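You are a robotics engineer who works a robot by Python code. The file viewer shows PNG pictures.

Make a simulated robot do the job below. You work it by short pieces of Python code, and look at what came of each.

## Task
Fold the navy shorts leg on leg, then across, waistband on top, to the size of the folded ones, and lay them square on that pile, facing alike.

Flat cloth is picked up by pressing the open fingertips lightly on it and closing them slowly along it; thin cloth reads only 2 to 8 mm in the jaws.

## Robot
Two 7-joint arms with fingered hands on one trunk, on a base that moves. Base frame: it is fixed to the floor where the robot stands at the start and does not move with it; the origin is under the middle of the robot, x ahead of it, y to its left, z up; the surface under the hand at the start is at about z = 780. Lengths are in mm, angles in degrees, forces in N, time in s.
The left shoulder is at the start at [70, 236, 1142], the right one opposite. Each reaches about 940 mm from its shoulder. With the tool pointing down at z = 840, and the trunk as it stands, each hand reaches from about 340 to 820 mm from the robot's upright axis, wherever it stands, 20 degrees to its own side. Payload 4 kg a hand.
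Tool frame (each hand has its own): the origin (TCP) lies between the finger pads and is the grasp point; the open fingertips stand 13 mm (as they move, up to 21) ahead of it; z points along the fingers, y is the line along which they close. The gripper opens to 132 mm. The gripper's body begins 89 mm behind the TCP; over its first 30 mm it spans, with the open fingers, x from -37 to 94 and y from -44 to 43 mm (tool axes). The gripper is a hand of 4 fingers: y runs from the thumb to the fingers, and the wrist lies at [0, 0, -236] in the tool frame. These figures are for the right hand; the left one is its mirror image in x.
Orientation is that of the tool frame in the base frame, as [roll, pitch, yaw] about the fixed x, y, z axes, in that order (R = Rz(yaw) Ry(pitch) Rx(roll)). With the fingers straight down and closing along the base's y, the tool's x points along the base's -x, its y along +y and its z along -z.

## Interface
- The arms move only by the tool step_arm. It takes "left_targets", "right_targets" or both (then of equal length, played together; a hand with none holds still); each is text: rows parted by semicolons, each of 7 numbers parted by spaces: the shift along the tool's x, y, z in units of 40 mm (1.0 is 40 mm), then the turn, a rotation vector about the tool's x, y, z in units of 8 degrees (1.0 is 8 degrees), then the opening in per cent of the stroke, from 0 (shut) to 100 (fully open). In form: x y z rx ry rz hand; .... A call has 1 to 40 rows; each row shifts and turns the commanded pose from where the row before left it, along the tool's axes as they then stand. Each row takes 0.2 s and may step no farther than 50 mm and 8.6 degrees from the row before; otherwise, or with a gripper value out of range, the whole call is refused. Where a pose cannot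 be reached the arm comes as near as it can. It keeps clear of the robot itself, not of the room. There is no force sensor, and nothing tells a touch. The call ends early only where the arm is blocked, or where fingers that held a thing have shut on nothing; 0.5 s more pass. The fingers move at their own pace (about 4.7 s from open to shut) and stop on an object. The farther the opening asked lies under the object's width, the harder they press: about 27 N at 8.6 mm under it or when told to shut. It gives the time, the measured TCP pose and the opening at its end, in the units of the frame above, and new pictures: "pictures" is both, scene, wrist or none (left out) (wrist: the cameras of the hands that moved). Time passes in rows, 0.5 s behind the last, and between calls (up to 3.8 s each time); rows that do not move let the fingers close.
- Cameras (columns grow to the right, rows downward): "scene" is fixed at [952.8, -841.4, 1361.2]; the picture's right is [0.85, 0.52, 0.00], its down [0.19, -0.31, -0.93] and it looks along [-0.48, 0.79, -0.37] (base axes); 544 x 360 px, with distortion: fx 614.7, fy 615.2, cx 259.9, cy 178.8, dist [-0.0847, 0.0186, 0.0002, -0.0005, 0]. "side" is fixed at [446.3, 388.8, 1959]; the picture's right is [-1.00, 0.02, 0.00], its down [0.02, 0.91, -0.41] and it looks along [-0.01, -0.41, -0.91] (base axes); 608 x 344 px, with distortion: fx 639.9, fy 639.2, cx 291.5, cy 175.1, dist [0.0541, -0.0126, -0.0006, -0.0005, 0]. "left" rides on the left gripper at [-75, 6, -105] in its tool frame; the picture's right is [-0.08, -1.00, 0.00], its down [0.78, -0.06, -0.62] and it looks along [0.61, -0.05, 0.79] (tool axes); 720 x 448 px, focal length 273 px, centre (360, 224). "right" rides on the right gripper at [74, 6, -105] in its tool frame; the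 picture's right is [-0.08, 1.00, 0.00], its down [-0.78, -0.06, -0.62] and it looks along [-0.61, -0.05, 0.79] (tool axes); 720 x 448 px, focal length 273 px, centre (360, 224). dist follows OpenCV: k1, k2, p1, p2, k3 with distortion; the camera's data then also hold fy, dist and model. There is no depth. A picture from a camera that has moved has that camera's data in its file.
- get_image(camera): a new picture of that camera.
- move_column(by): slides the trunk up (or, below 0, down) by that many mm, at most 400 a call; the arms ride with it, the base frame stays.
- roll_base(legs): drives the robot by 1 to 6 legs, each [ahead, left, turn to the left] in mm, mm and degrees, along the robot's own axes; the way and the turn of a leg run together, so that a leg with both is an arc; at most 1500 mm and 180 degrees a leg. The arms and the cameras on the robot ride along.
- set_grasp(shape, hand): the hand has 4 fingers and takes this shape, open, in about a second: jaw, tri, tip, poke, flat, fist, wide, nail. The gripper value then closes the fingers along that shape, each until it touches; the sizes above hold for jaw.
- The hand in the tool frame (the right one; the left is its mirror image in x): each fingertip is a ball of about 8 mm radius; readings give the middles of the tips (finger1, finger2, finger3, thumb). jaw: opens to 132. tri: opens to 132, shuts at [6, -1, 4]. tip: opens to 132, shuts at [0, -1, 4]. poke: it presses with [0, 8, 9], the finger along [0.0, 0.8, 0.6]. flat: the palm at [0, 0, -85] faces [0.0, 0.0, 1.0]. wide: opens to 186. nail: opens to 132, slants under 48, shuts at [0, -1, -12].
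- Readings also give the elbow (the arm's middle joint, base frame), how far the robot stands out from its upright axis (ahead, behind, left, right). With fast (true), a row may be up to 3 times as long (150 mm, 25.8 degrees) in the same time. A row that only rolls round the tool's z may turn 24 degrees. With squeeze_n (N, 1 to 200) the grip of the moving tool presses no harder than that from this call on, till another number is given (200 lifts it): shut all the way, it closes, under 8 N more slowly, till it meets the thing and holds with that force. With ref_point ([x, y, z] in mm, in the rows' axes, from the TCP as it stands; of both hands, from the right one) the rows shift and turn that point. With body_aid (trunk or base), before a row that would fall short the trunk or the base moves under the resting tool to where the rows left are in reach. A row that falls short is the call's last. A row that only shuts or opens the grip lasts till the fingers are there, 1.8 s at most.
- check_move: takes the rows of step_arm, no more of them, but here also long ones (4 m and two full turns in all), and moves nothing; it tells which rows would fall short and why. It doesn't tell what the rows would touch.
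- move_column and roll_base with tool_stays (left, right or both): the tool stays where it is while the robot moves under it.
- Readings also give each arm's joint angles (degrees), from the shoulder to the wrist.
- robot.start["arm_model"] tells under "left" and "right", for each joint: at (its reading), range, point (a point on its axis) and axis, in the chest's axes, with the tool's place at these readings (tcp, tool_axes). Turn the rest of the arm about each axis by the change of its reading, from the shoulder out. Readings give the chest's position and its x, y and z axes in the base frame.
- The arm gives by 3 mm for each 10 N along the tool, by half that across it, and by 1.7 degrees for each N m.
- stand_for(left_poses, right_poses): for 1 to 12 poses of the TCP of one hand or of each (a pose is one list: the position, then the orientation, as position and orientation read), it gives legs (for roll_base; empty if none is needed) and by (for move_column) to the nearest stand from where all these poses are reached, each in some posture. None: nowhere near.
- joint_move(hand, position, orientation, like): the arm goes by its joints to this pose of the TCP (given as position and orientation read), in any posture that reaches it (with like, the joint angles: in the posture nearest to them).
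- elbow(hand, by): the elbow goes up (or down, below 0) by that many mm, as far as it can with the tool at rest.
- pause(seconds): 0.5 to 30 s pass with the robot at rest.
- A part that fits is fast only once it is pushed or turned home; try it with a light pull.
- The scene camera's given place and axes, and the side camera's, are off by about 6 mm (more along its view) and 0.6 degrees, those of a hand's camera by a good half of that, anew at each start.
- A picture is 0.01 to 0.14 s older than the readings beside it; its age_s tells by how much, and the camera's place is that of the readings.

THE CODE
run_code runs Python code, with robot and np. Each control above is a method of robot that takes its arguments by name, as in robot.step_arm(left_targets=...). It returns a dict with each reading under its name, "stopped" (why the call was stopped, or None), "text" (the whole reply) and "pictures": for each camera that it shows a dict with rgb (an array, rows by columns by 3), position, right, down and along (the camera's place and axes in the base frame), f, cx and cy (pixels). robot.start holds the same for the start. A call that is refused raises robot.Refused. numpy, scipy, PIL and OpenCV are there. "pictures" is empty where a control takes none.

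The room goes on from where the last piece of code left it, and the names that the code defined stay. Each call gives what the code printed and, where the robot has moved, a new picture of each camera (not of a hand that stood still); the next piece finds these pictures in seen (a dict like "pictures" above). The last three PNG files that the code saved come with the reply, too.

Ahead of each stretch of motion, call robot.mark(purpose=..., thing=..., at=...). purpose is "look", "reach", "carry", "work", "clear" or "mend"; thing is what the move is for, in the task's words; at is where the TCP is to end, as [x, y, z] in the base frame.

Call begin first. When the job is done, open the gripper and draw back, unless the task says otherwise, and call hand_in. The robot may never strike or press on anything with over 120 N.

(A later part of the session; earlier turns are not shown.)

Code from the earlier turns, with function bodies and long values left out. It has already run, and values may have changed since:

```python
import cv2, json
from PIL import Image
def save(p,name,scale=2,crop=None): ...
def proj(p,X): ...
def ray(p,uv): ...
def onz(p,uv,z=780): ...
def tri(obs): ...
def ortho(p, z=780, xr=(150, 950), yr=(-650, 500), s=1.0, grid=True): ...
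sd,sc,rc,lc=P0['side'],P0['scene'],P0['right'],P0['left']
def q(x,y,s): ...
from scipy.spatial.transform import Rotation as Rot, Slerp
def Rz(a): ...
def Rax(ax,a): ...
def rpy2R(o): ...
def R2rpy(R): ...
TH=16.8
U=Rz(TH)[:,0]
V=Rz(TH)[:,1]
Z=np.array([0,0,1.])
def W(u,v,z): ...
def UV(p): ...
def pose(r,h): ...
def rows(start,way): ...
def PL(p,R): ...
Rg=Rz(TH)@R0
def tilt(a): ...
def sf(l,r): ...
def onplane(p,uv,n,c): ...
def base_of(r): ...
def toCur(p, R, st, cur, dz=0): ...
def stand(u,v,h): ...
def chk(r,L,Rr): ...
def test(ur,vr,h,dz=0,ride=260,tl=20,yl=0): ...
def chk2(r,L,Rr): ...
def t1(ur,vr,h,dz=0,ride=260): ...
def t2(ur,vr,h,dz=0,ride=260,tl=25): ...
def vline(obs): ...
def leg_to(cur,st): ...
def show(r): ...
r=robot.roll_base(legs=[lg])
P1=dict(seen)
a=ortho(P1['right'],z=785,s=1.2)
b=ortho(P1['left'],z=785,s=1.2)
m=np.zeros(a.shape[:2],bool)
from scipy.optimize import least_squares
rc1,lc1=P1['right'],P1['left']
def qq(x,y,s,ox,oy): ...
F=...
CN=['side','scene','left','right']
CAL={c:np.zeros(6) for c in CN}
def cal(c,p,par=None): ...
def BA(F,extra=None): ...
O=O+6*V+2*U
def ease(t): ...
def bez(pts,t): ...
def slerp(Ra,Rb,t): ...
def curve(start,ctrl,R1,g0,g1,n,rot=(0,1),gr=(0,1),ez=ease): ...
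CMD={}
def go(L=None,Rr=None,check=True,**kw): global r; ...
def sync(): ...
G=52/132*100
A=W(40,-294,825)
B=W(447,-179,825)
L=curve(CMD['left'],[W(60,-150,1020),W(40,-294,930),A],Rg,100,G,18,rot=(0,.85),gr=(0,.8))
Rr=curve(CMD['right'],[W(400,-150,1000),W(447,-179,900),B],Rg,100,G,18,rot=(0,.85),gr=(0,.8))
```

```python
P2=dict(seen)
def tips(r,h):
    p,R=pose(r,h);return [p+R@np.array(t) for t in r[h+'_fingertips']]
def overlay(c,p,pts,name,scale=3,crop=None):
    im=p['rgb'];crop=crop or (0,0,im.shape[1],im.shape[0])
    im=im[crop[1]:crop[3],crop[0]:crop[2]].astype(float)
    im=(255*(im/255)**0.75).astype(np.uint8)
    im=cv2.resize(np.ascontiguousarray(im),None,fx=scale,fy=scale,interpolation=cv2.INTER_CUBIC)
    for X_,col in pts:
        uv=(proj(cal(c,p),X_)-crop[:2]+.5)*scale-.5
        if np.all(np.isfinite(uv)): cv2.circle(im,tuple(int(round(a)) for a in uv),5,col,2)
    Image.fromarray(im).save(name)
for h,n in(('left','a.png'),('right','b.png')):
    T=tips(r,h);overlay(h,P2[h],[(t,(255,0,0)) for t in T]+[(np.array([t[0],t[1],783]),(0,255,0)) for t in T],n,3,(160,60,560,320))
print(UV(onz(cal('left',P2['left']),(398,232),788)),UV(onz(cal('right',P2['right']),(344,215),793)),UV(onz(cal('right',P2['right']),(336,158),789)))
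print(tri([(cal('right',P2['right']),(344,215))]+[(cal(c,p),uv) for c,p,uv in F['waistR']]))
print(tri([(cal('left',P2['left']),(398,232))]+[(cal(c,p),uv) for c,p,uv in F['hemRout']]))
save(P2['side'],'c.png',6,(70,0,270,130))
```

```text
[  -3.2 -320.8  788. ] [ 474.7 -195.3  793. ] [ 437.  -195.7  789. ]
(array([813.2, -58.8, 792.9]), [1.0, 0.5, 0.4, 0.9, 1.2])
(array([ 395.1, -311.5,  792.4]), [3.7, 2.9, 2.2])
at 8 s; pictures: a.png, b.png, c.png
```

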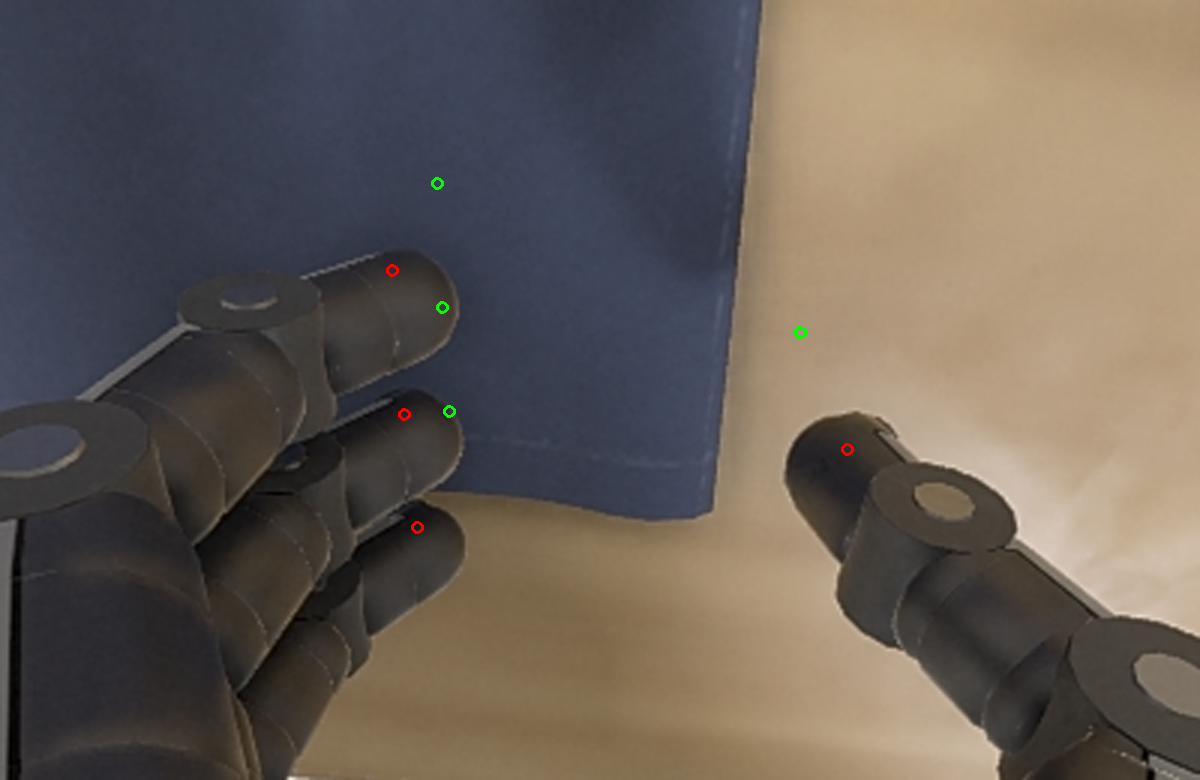

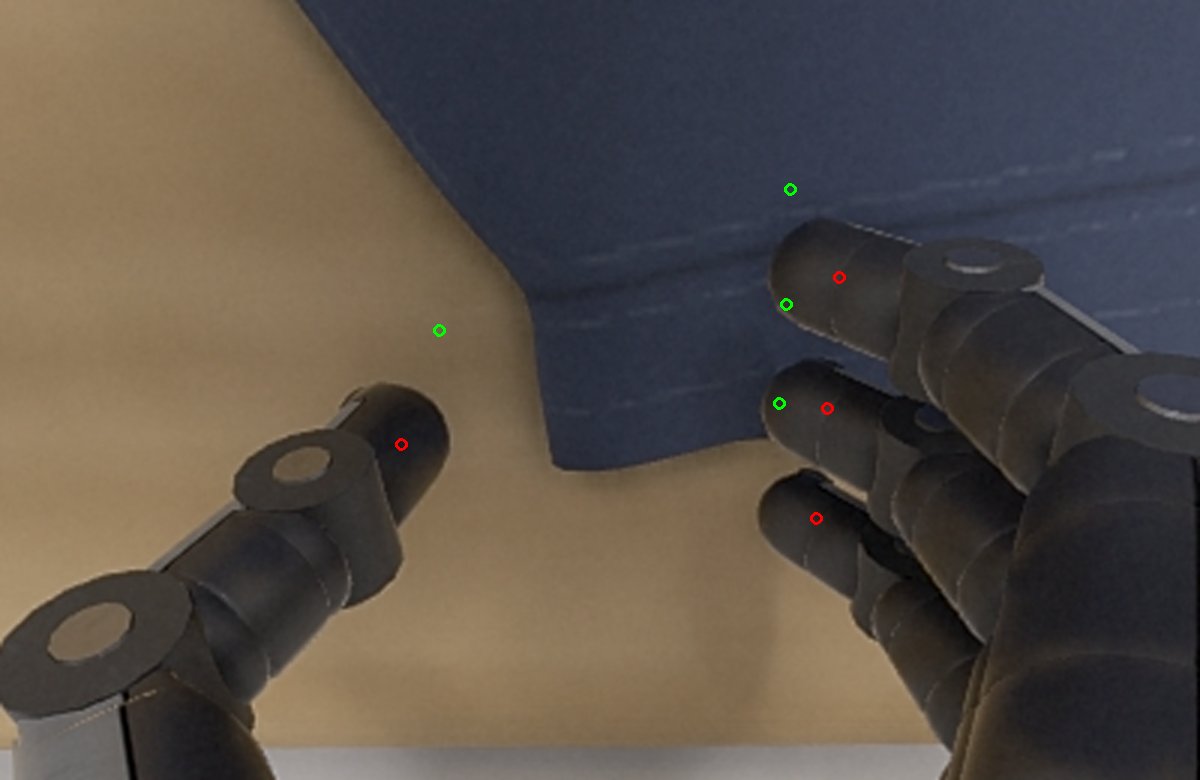

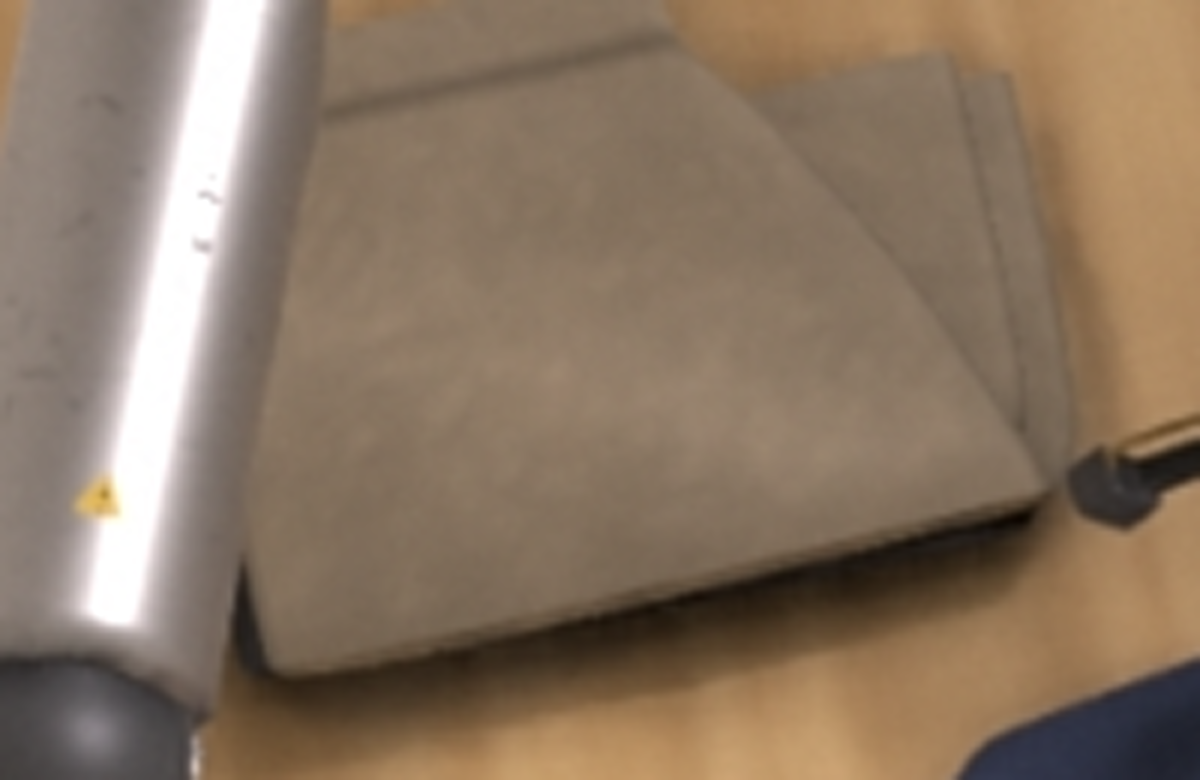

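```python
L=curve(CMD['left'],[W(40,-297,793)],Rg,G,G,5)
Rr=curve(CMD['right'],[W(447,-179,793)],Rg,G,G,5)
go(L,Rr)
```

```text
t 9.5 stopped None base [163.7, -434.5, 57.7] [-254.4 -367. ] chest z 1142.3
left [425.1, -282.9, 796.3] [  39.7 -297.4  796.3] [179.8, 0.2, -163.0] open 52.4 
   tips [[-23.1, 34.5, 5.3], [-0.5, 33.7, 5.4], [23.4, 34.1, 5.5], [-0.1, -36.2, 2.9]] 
   q [113.1, -20.9, -109.2, 111.3, -57.1, 10.1, -89.0]
right [779.7, -52.3, 798.1] [ 445.8 -179.1  798.1] [179.6, 0.1, -163.1] open 51.7 
   tips [[23.0, 33.8, 5.1], [0.3, 34.2, 5.4], [-23.0, 33.0, 4.8], [0.4, -35.9, 3.2]] 
   q [103.3, 30.6, -125.9, 65.8, -67.1, 21.9, 77.0]
left err [-0.2 -0.5  3.3] [ 0.2 -0.1  0.2]
right err [-1.1 -0.5  5.1] [0.4 0.  0.1]
at 9 s; pictures: scene, right, left, side
```

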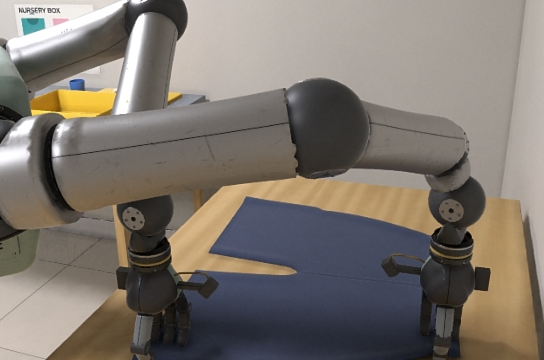

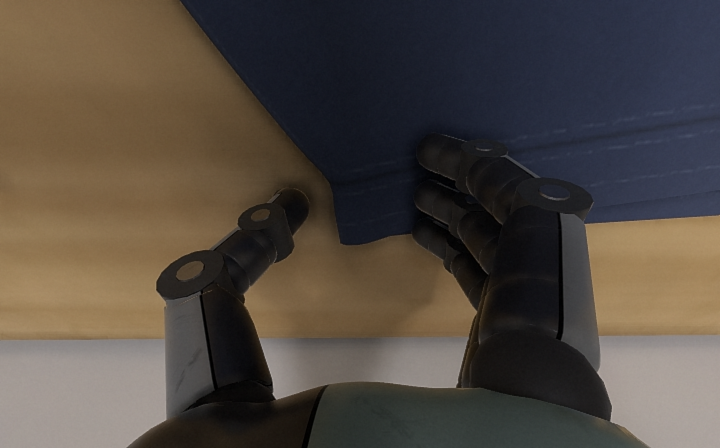

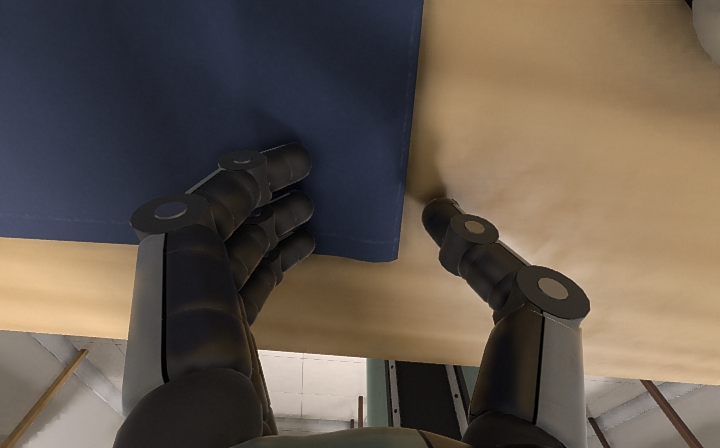

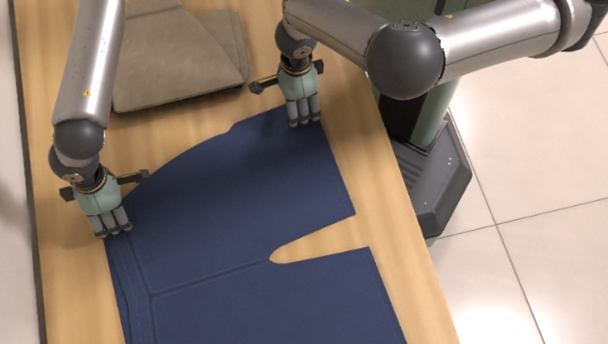

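```python
def pinch(start,axis,o0,tilts,ops,dz=0.5,slide=0):
    # keep the middle finger's tip in place while the thumb sweeps to it
    p,R=start;Pf=p+R@np.array([0,8+o0/2,5])+Z*dz;out=[]
    for a,o in zip(tilts,ops):
        R2=Rax(axis,a)@R;out.append((Pf-R2@np.array([0,8+max(o,3)/2,5]),R2,o/132*100))
    return out
ops=[52,47,42,37,32,27,22,17,12,6,0,0,0,0];tl=[4,4.5,5,5.5,6.2,7,8,9,10,10,10,10,10,10]
L=pinch(CMD['left'],U,52,tl,ops);Rr=pinch(CMD['right'],U,52,tl,ops)
print(L[0][1][:,2],UV(L[0][0]),UV(L[-1][0]))
robot.mark(purpose='reach',thing='navy shorts, pinch the right side seam',at=[*map(float,Rr[-1][0].round())])
go(L,Rr)
```

```text
[-0.02016184  0.06677923 -0.99756405] [  40.  -297.3  791.1] [  40.  -273.2  791.8]
t 13.1 stopped None base [163.7, -434.5, 57.7] [-254.4 -367. ] chest z 1141.5
left [418.7, -259.9, 794.5] [  40.2 -273.5  794.5] [170.0, -0.1, -163.1] open 6.1 
   tips [[-23.6, 4.3, 1.5], [0.0, 12.6, 4.5], [23.1, 1.4, 0.3], [0.1, -3.3, -1.0]] 
   q [102.8, -23.3, -103.7, 106.4, -78.9, 5.7, -92.3]
right [772.9, -30.9, 796.1] [ 445.5 -156.7  796.1] [169.8, -0.2, -163.2] open 5.7 
   tips [[23.0, 5.5, 3.4], [0.1, 14.1, 5.2], [-23.2, 0.9, 2.5], [0.0, -3.6, 0.2]] 
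   q [102.0, 36.8, -121.4, 71.0, -59.6, 19.2, 78.6]
left err [ 0.3 -0.2  2.7] [-0.   0.1  0.1]
right err [-1.1 -1.8  4.3] [ 0.1  0.2 -0. ]
at 13 s; pictures: scene, right, left, side
```

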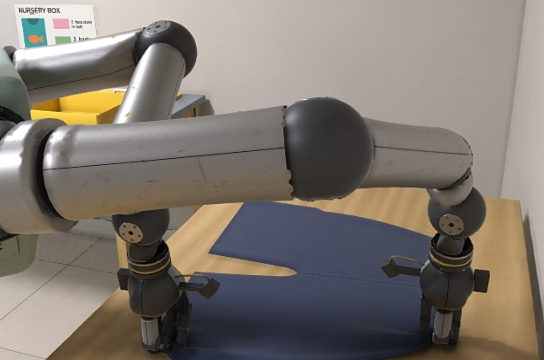

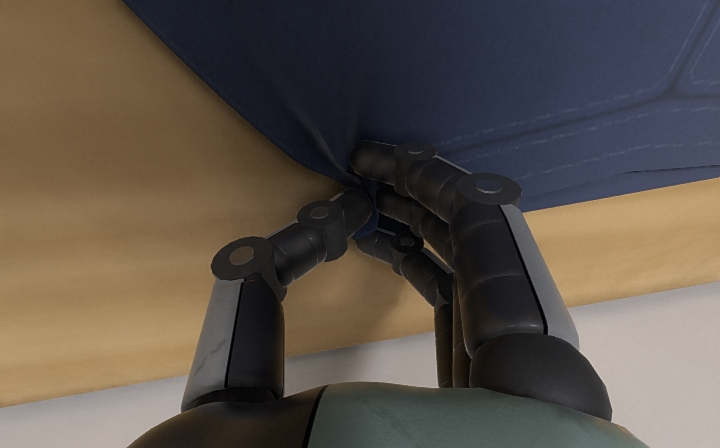

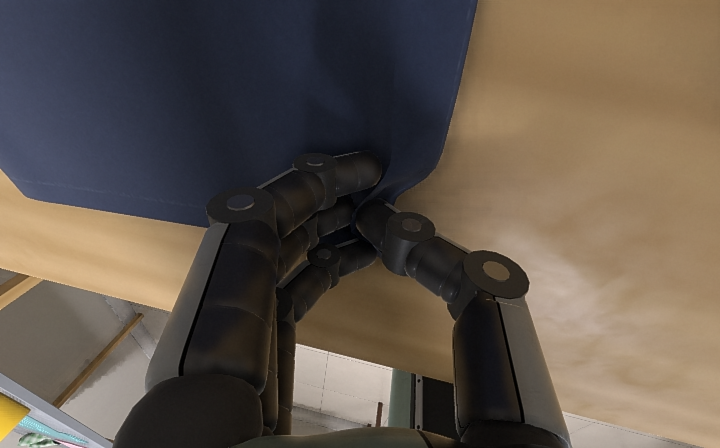

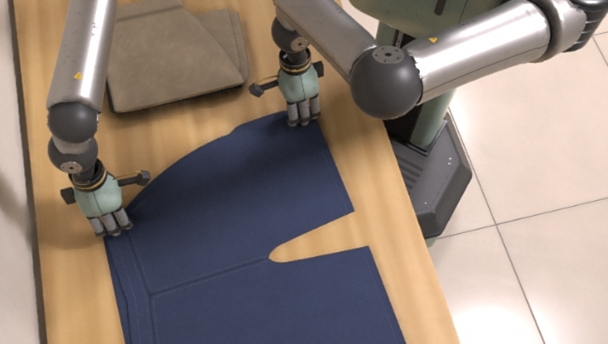

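```python
P3=dict(seen)
def bright(p,name,scale=4,crop=None,g=0.6):
    im=(255*(p['rgb']/255.)**g).astype(np.uint8);save(im,name,scale,crop)
bright(P3['left'],'a.png',5,(250,110,490,300));bright(P3['right'],'b.png',5,(250,110,490,300));bright(P3['scene'],'c.png',3.5,(110,240,500,360))
```

```text
at 13 s; pictures: a.png, b.png, c.png
```

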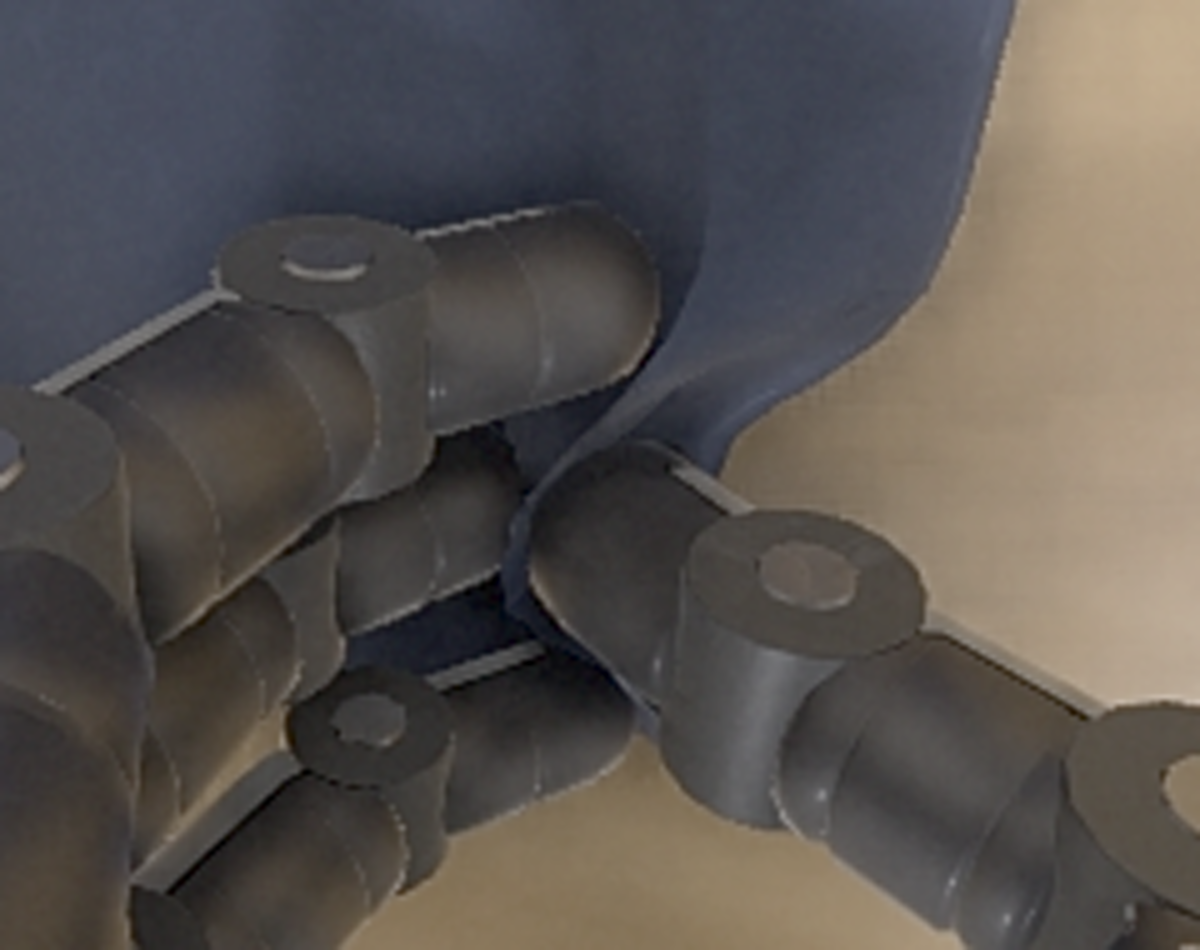

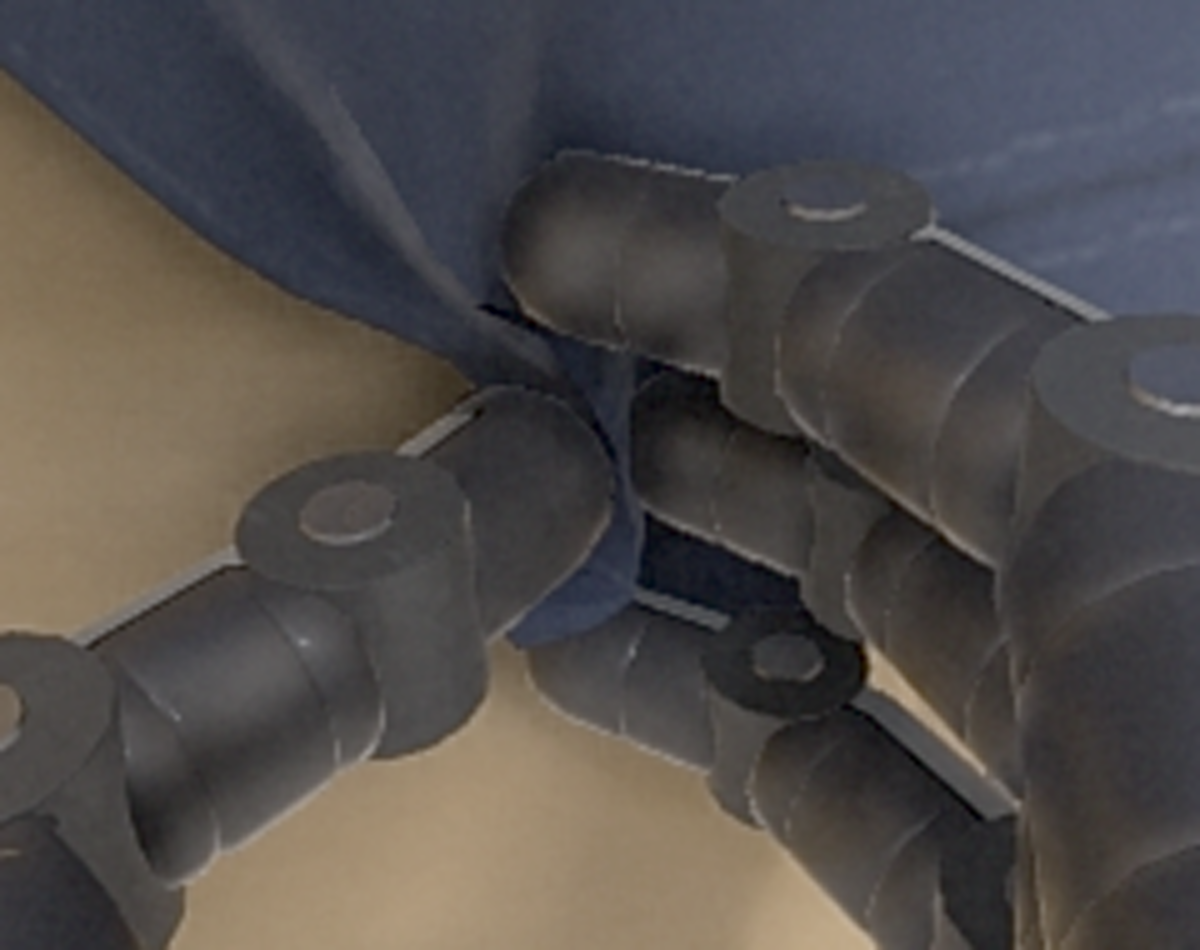

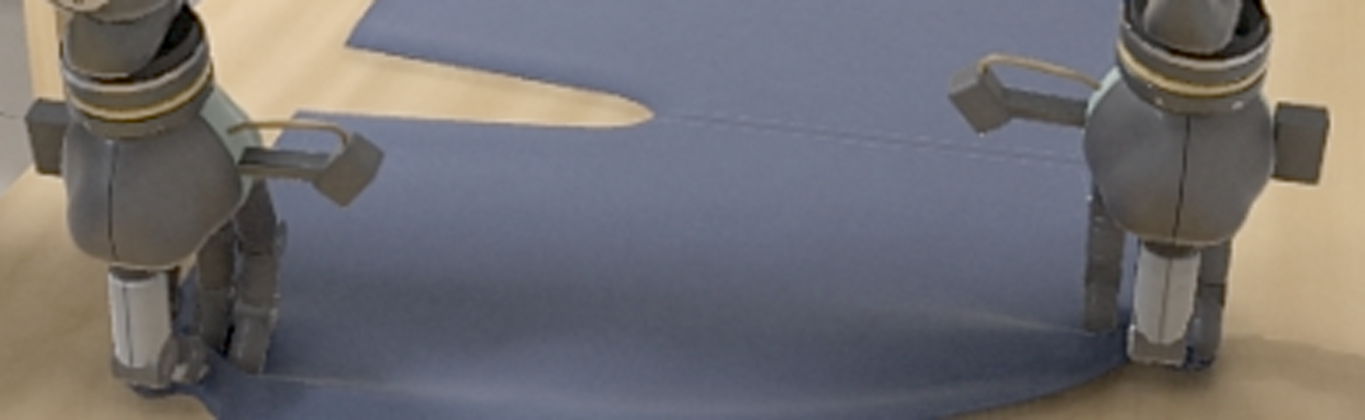

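```python
L=curve(CMD['left'],[W(42,-256,930),W(47,-100,1033)],Rg,0,0,14)
Rr=curve(CMD['right'],[W(447,-151,860),W(446,-100,905)],Rg,0,0,14)
robot.mark(purpose='work',thing='navy shorts, fold right leg onto left leg',at=[*map(float,W(446,160,815).round())])
go(L,Rr)
```

```text
t 16.3 stopped None base [163.7, -434.5, 57.7] [-254.4 -367. ] chest z 1141.9
left [374.8, -92.0, 1033.7] [  46.7 -100.1 1033.7] [179.8, 0.1, -163.1] open 0.0 
   tips [[-23.2, 0.1, 2.4], [-0.5, 14.1, 6.6], [23.0, -6.0, -1.8], [-0.1, -0.3, -1.1]] 
   q [137.1, 13.8, -103.8, 113.8, -68.3, 40.4, -118.5]
right [756.4, 24.5, 907.0] [445.7 -98.9 907. ] [-179.9, -0.3, -163.4] open 1.9 
   tips [[22.9, 0.8, 1.3], [0.1, 13.7, 5.1], [-23.0, -2.1, 2.1], [-0.9, -2.7, -0.6]] 
   q [108.4, 11.7, -131.9, 41.5, -78.0, 40.1, 68.4]
left err [-0.3 -0.2  0.7] [ 0.2 -0.   0.1]
right err [-0.6  1.   2. ] [-0.2  0.3 -0.2]
at 16 s; pictures: scene, right, left, side
```

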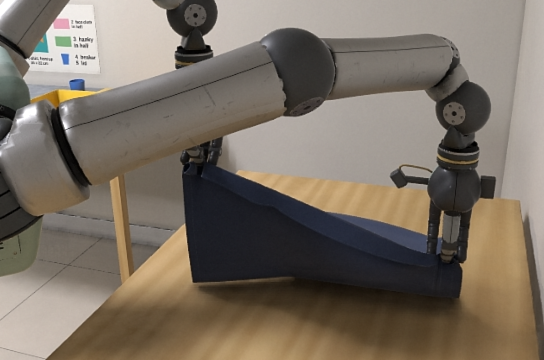

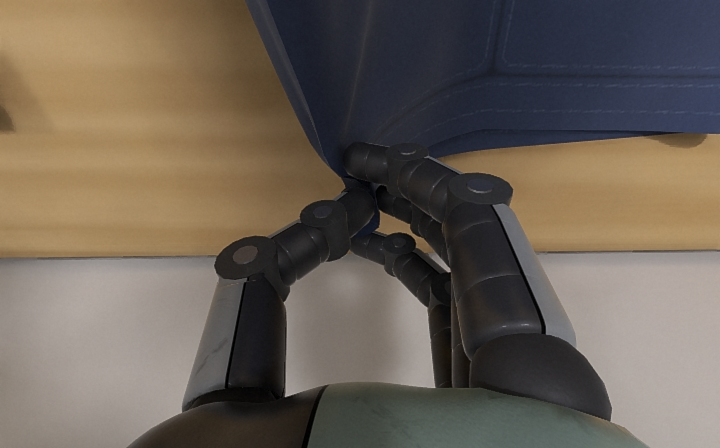

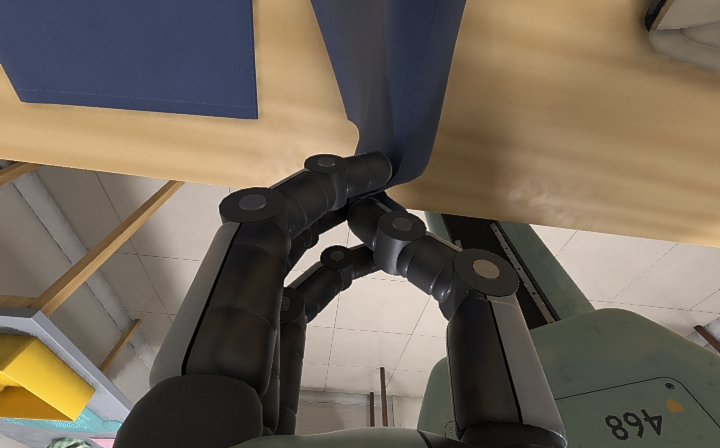

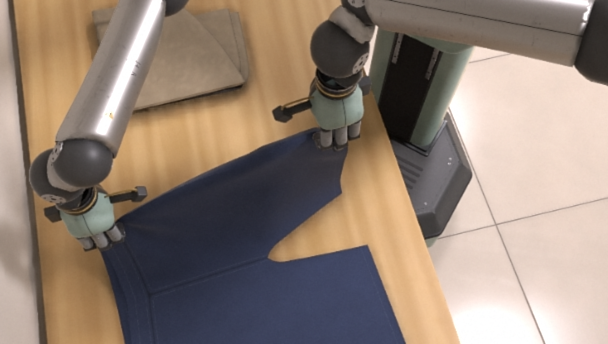

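```python
def roll(st,**kw):
    global r
    b0=base_of(r);lg=leg_to(b0,st);print('leg',lg)
    r=robot.roll_base(legs=[lg],**kw);show(r);sync()
b=base_of(r);ub=UV([b[0],b[1],0])
roll(stand(ub[0]+3,ub[1]+200,b[2]-TH))
```

```text
leg [133.2, 149.2, 0.0]
t 19.3 stopped None base [109.7, -234.8, 57.7] [-248.4 -160.2] chest z 1141.8
left [320.8, 99.4, 1033.7] [  50.3   98.8 1033.7] [179.8, 0.1, -163.2] open 0.0 
   tips [[-23.2, 0.1, 2.4], [-0.5, 14.1, 6.6], [23.0, -7.1, -1.2], [-0.1, -0.3, -1.1]] 
   q [137.1, 13.7, -103.8, 113.7, -68.4, 40.5, -118.5]
right [703.0, 214.9, 906.9] [449.6  98.9 906.9] [-179.9, -0.2, -163.6] open 1.9 
   tips [[22.9, 0.8, 1.3], [0.1, 13.7, 5.1], [-23.5, -2.3, 0.5], [-0.9, -2.7, -0.6]] 
   q [108.4, 11.8, -131.9, 41.7, -78.1, 40.0, 68.5]
at 19 s; pictures: scene, right, left, side
```

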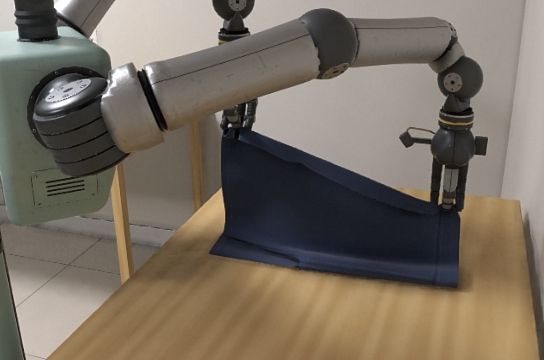

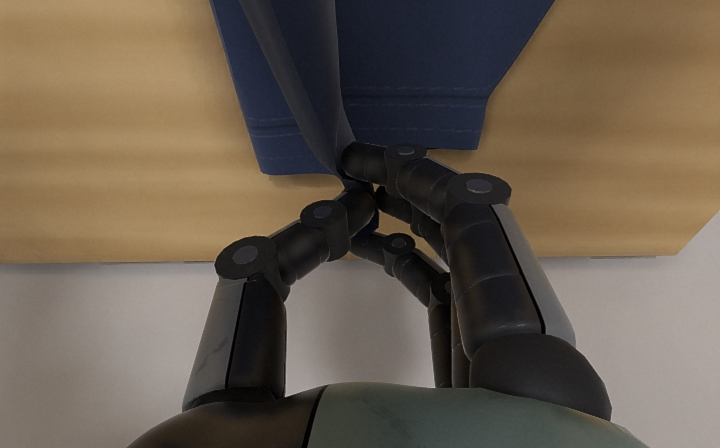

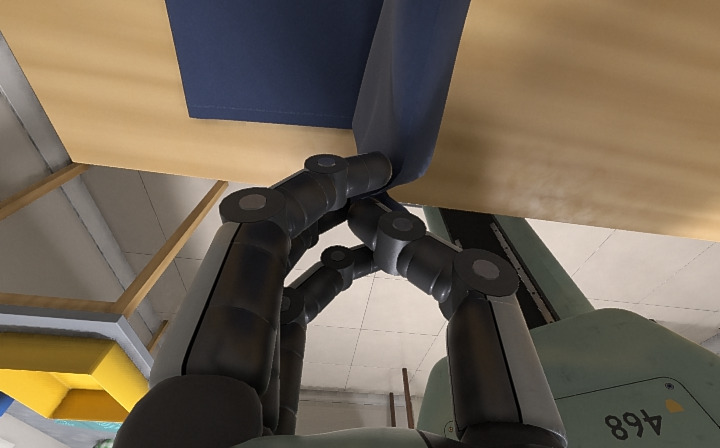

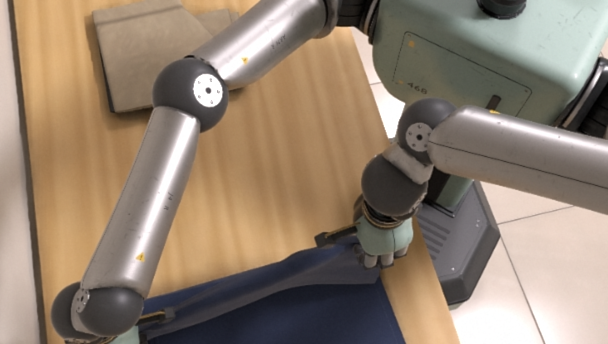

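```python
P4=dict(seen)
bright(P4['scene'],'a.png',5,(190,110,470,300));bright(P4['side'],'b.png',5,(140,220,420,344));bright(P4['left'],'c.png',3,(150,0,520,280))
```

```text
at 19 s; pictures: a.png, b.png, c.png
```

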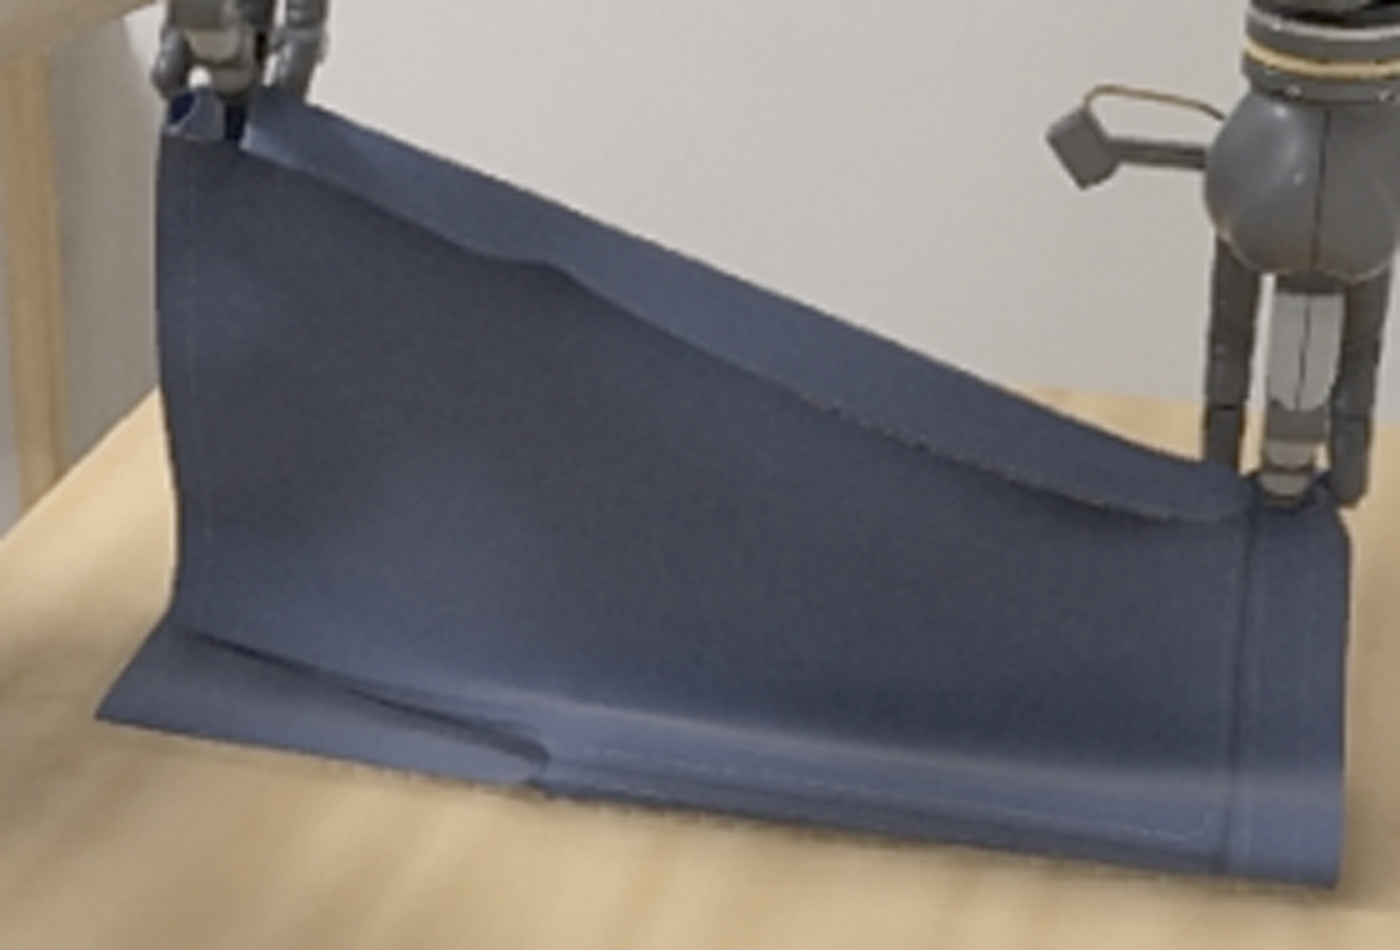

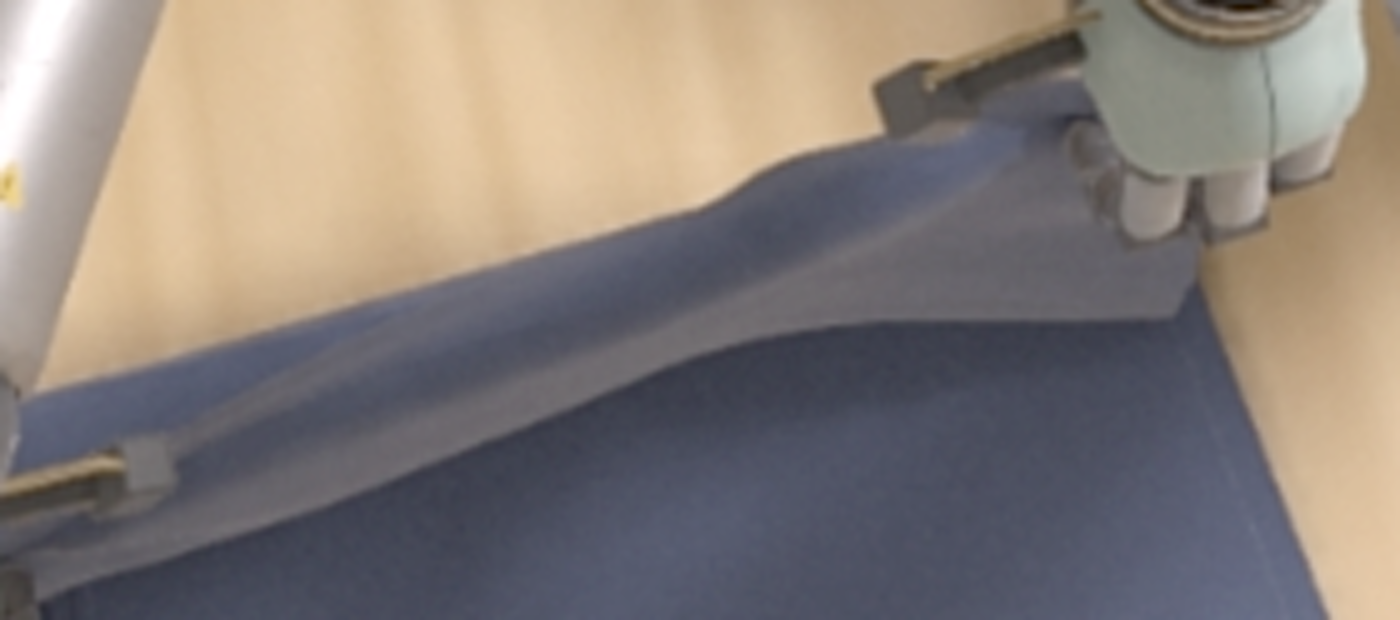

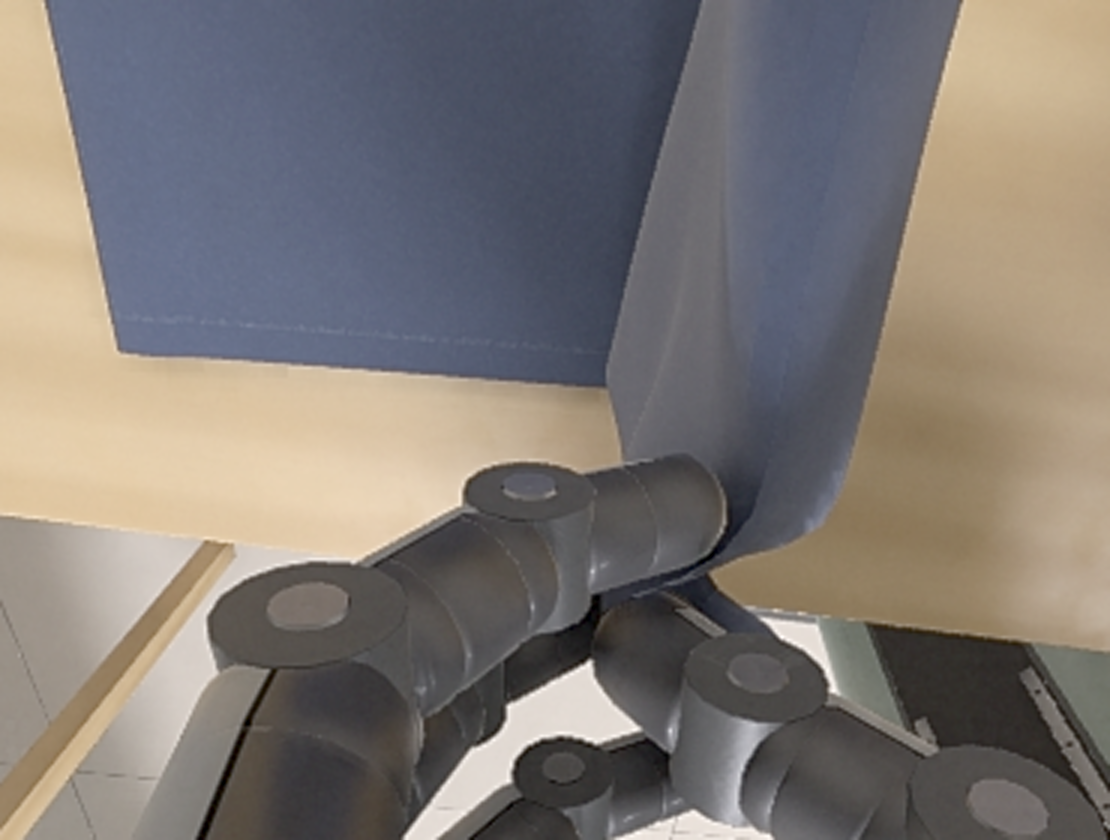

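```python
C=lambda c,P:cal(c,P[c])
p_,e=tri([(C('scene',P4),qq(178,622,5,190,110)),(C('side',P4),qq(1177,317,5,140,220)),(C('left',P4),qq(607,375,3,150,0))]);print(UV(p_),e)
print('Lin',UV(onz(C('scene',P4),qq(96,717,5,190,110),784)),'crotch',UV(onz(C('scene',P4),qq(540,785,5,190,110),785)),'waistfold',UV(onz(C('scene',P4),qq(1335,885,5,190,110),784)))
print('Lout',UV(onz(P4['left'],qq(118,351,3,150,0),787)))
print('waist fold',UV(onz(C('right',P4),(261,173),788)),'waistL',UV(onz(C('right',P4),(479,149),798)),UV(onz(C('right',P4),(487,100),793)))
cur=base_of(r)
for st in [(-235,-40,48),(-235,0,50),(-240,20,52),(-235,40,50)]:
  s=stand(*st)
  for tl in(20,35):
    Ls=[(W(47,100,1033),Rg),(W(42,200,930),tilt(tl/2)),(W(40,285,805),tilt(tl)),(W(40,330,815),tilt(tl))]
    Rs=[(W(447,100,905),Rg),(W(447,140,860),tilt(tl/2)),(W(447,165,808),tilt(tl)),(W(447,205,820),tilt(tl))]
    print(st,tl,chk2(r,[(*toCur(p,R,s,cur),0) for p,R in Ls],[(*toCur(p,R,s,cur),0) for p,R in Rs]))
```

```text
[ 12.6 108.  790.6] [1.1, 3.9, 4.6]
Lin [  3.5  30.9 784. ] crotch [185.2  19.7 785. ] waistfold [476.9  18.7 784. ]
Lout [  3.5 309.7 787. ]
waist fold [4.857e+02 1.000e-01 7.880e+02] waistL [475.2 192.2 798. ] [438.1 193.3 793. ]
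(-235, -40, 48) 20 R:4
(-235, -40, 48) 35 R:3,4
(-235, 0, 50) 20 OK
(-235, 0, 50) 35 R:3,4
(-240, 20, 52) 20 OK
(-240, 20, 52) 35 R:3,4
(-235, 40, 50) 20 OK
(-235, 40, 50) 35 R:3,4
at 20 s; pictures: scene, side
```

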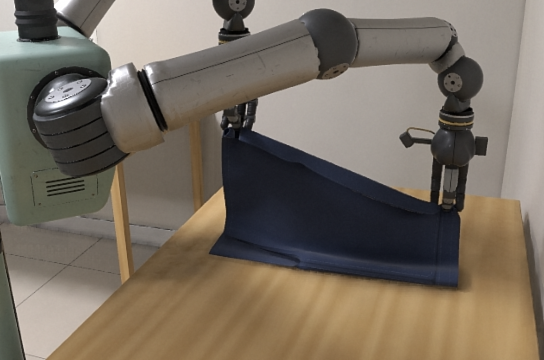

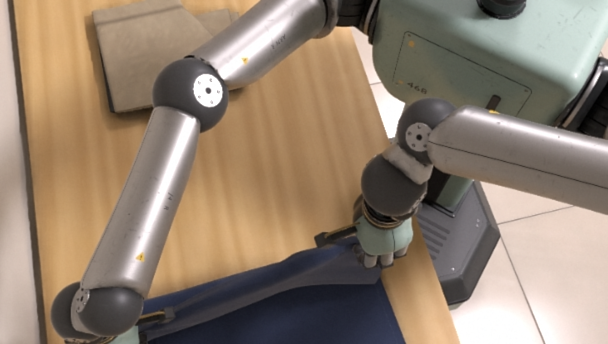

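```python
L=curve(CMD['left'],[W(48,70,1046),W(46,16,1044)],Rg,0,0,8)
Rr=curve(CMD['right'],[W(448,85,918),W(446,55,927)],Rg,0,0,8)
L+=[L[-1]]*2;Rr+=[Rr[-1]]*2
L+=curve(L[-1][:2],[W(45,22,1020),W(43,92,962)],tilt(6),0,0,10)
Rr+=curve(Rr[-1][:2],[W(446,62,915),W(446,88,888)],tilt(6),0,0,10)
robot.mark(purpose='work',thing='navy shorts, lay inner leg edge on the other',at=[*map(float,W(43,92,962).round())])
go(L,Rr)
P5=dict(seen) if False else None
```

```text
t 25.7 stopped None base [109.7, -234.9, 57.7] [-248.4 -160.3] chest z 1142.0
left [315.8, 91.2, 962.1] [ 43.2  92.3 962.1] [-173.8, -0.1, -163.0] open 0.0 
   tips [[-23.1, -12.7, -0.8], [-0.2, 16.6, 10.3], [22.6, -13.0, -0.6], [-0.1, 6.6, -0.1]] 
   q [126.8, 17.5, -105.5, 118.9, -62.9, 31.4, -115.5]
right [702.7, 202.5, 887.4] [445.7  87.1 887.4] [-174.3, -0.1, -163.3] open 0.0 
   tips [[23.6, -1.4, 0.9], [-0.8, 14.6, 7.3], [-22.8, -3.8, 0.0], [-0.4, -1.1, -1.2]] 
   q [107.8, 7.1, -142.7, 41.1, -75.2, 47.2, 70.7]
left err [0.  0.4 0.1] [-0.2  0.   0.2]
right err [-0.  -1.  -0.6] [ 0.3  0.2 -0.1]
at 26 s; pictures: scene, right, left, side
```

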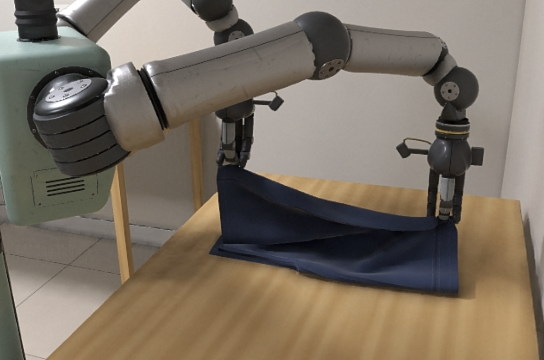

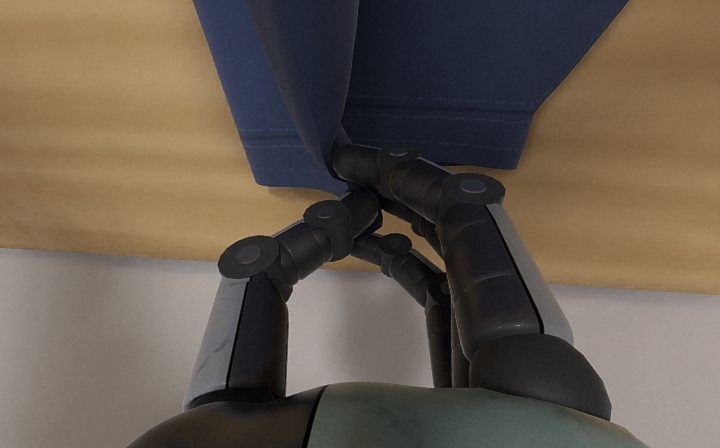

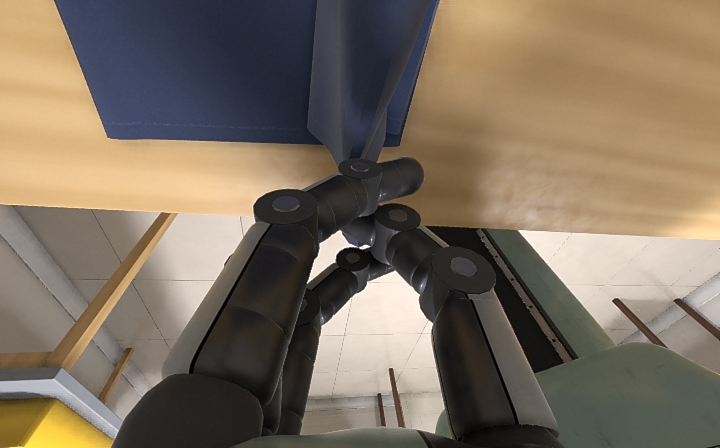

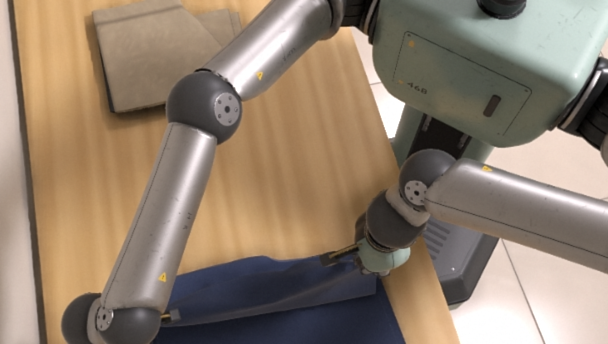

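```python
P5=dict(seen)
bright(P5['scene'],'a.png',5,(190,130,470,310));bright(P5['left'],'b.png',4,(230,40,500,300));bright(P5['right'],'c.png',4,(230,60,500,300))
```

```text
at 26 s; pictures: a.png, b.png, c.png
```

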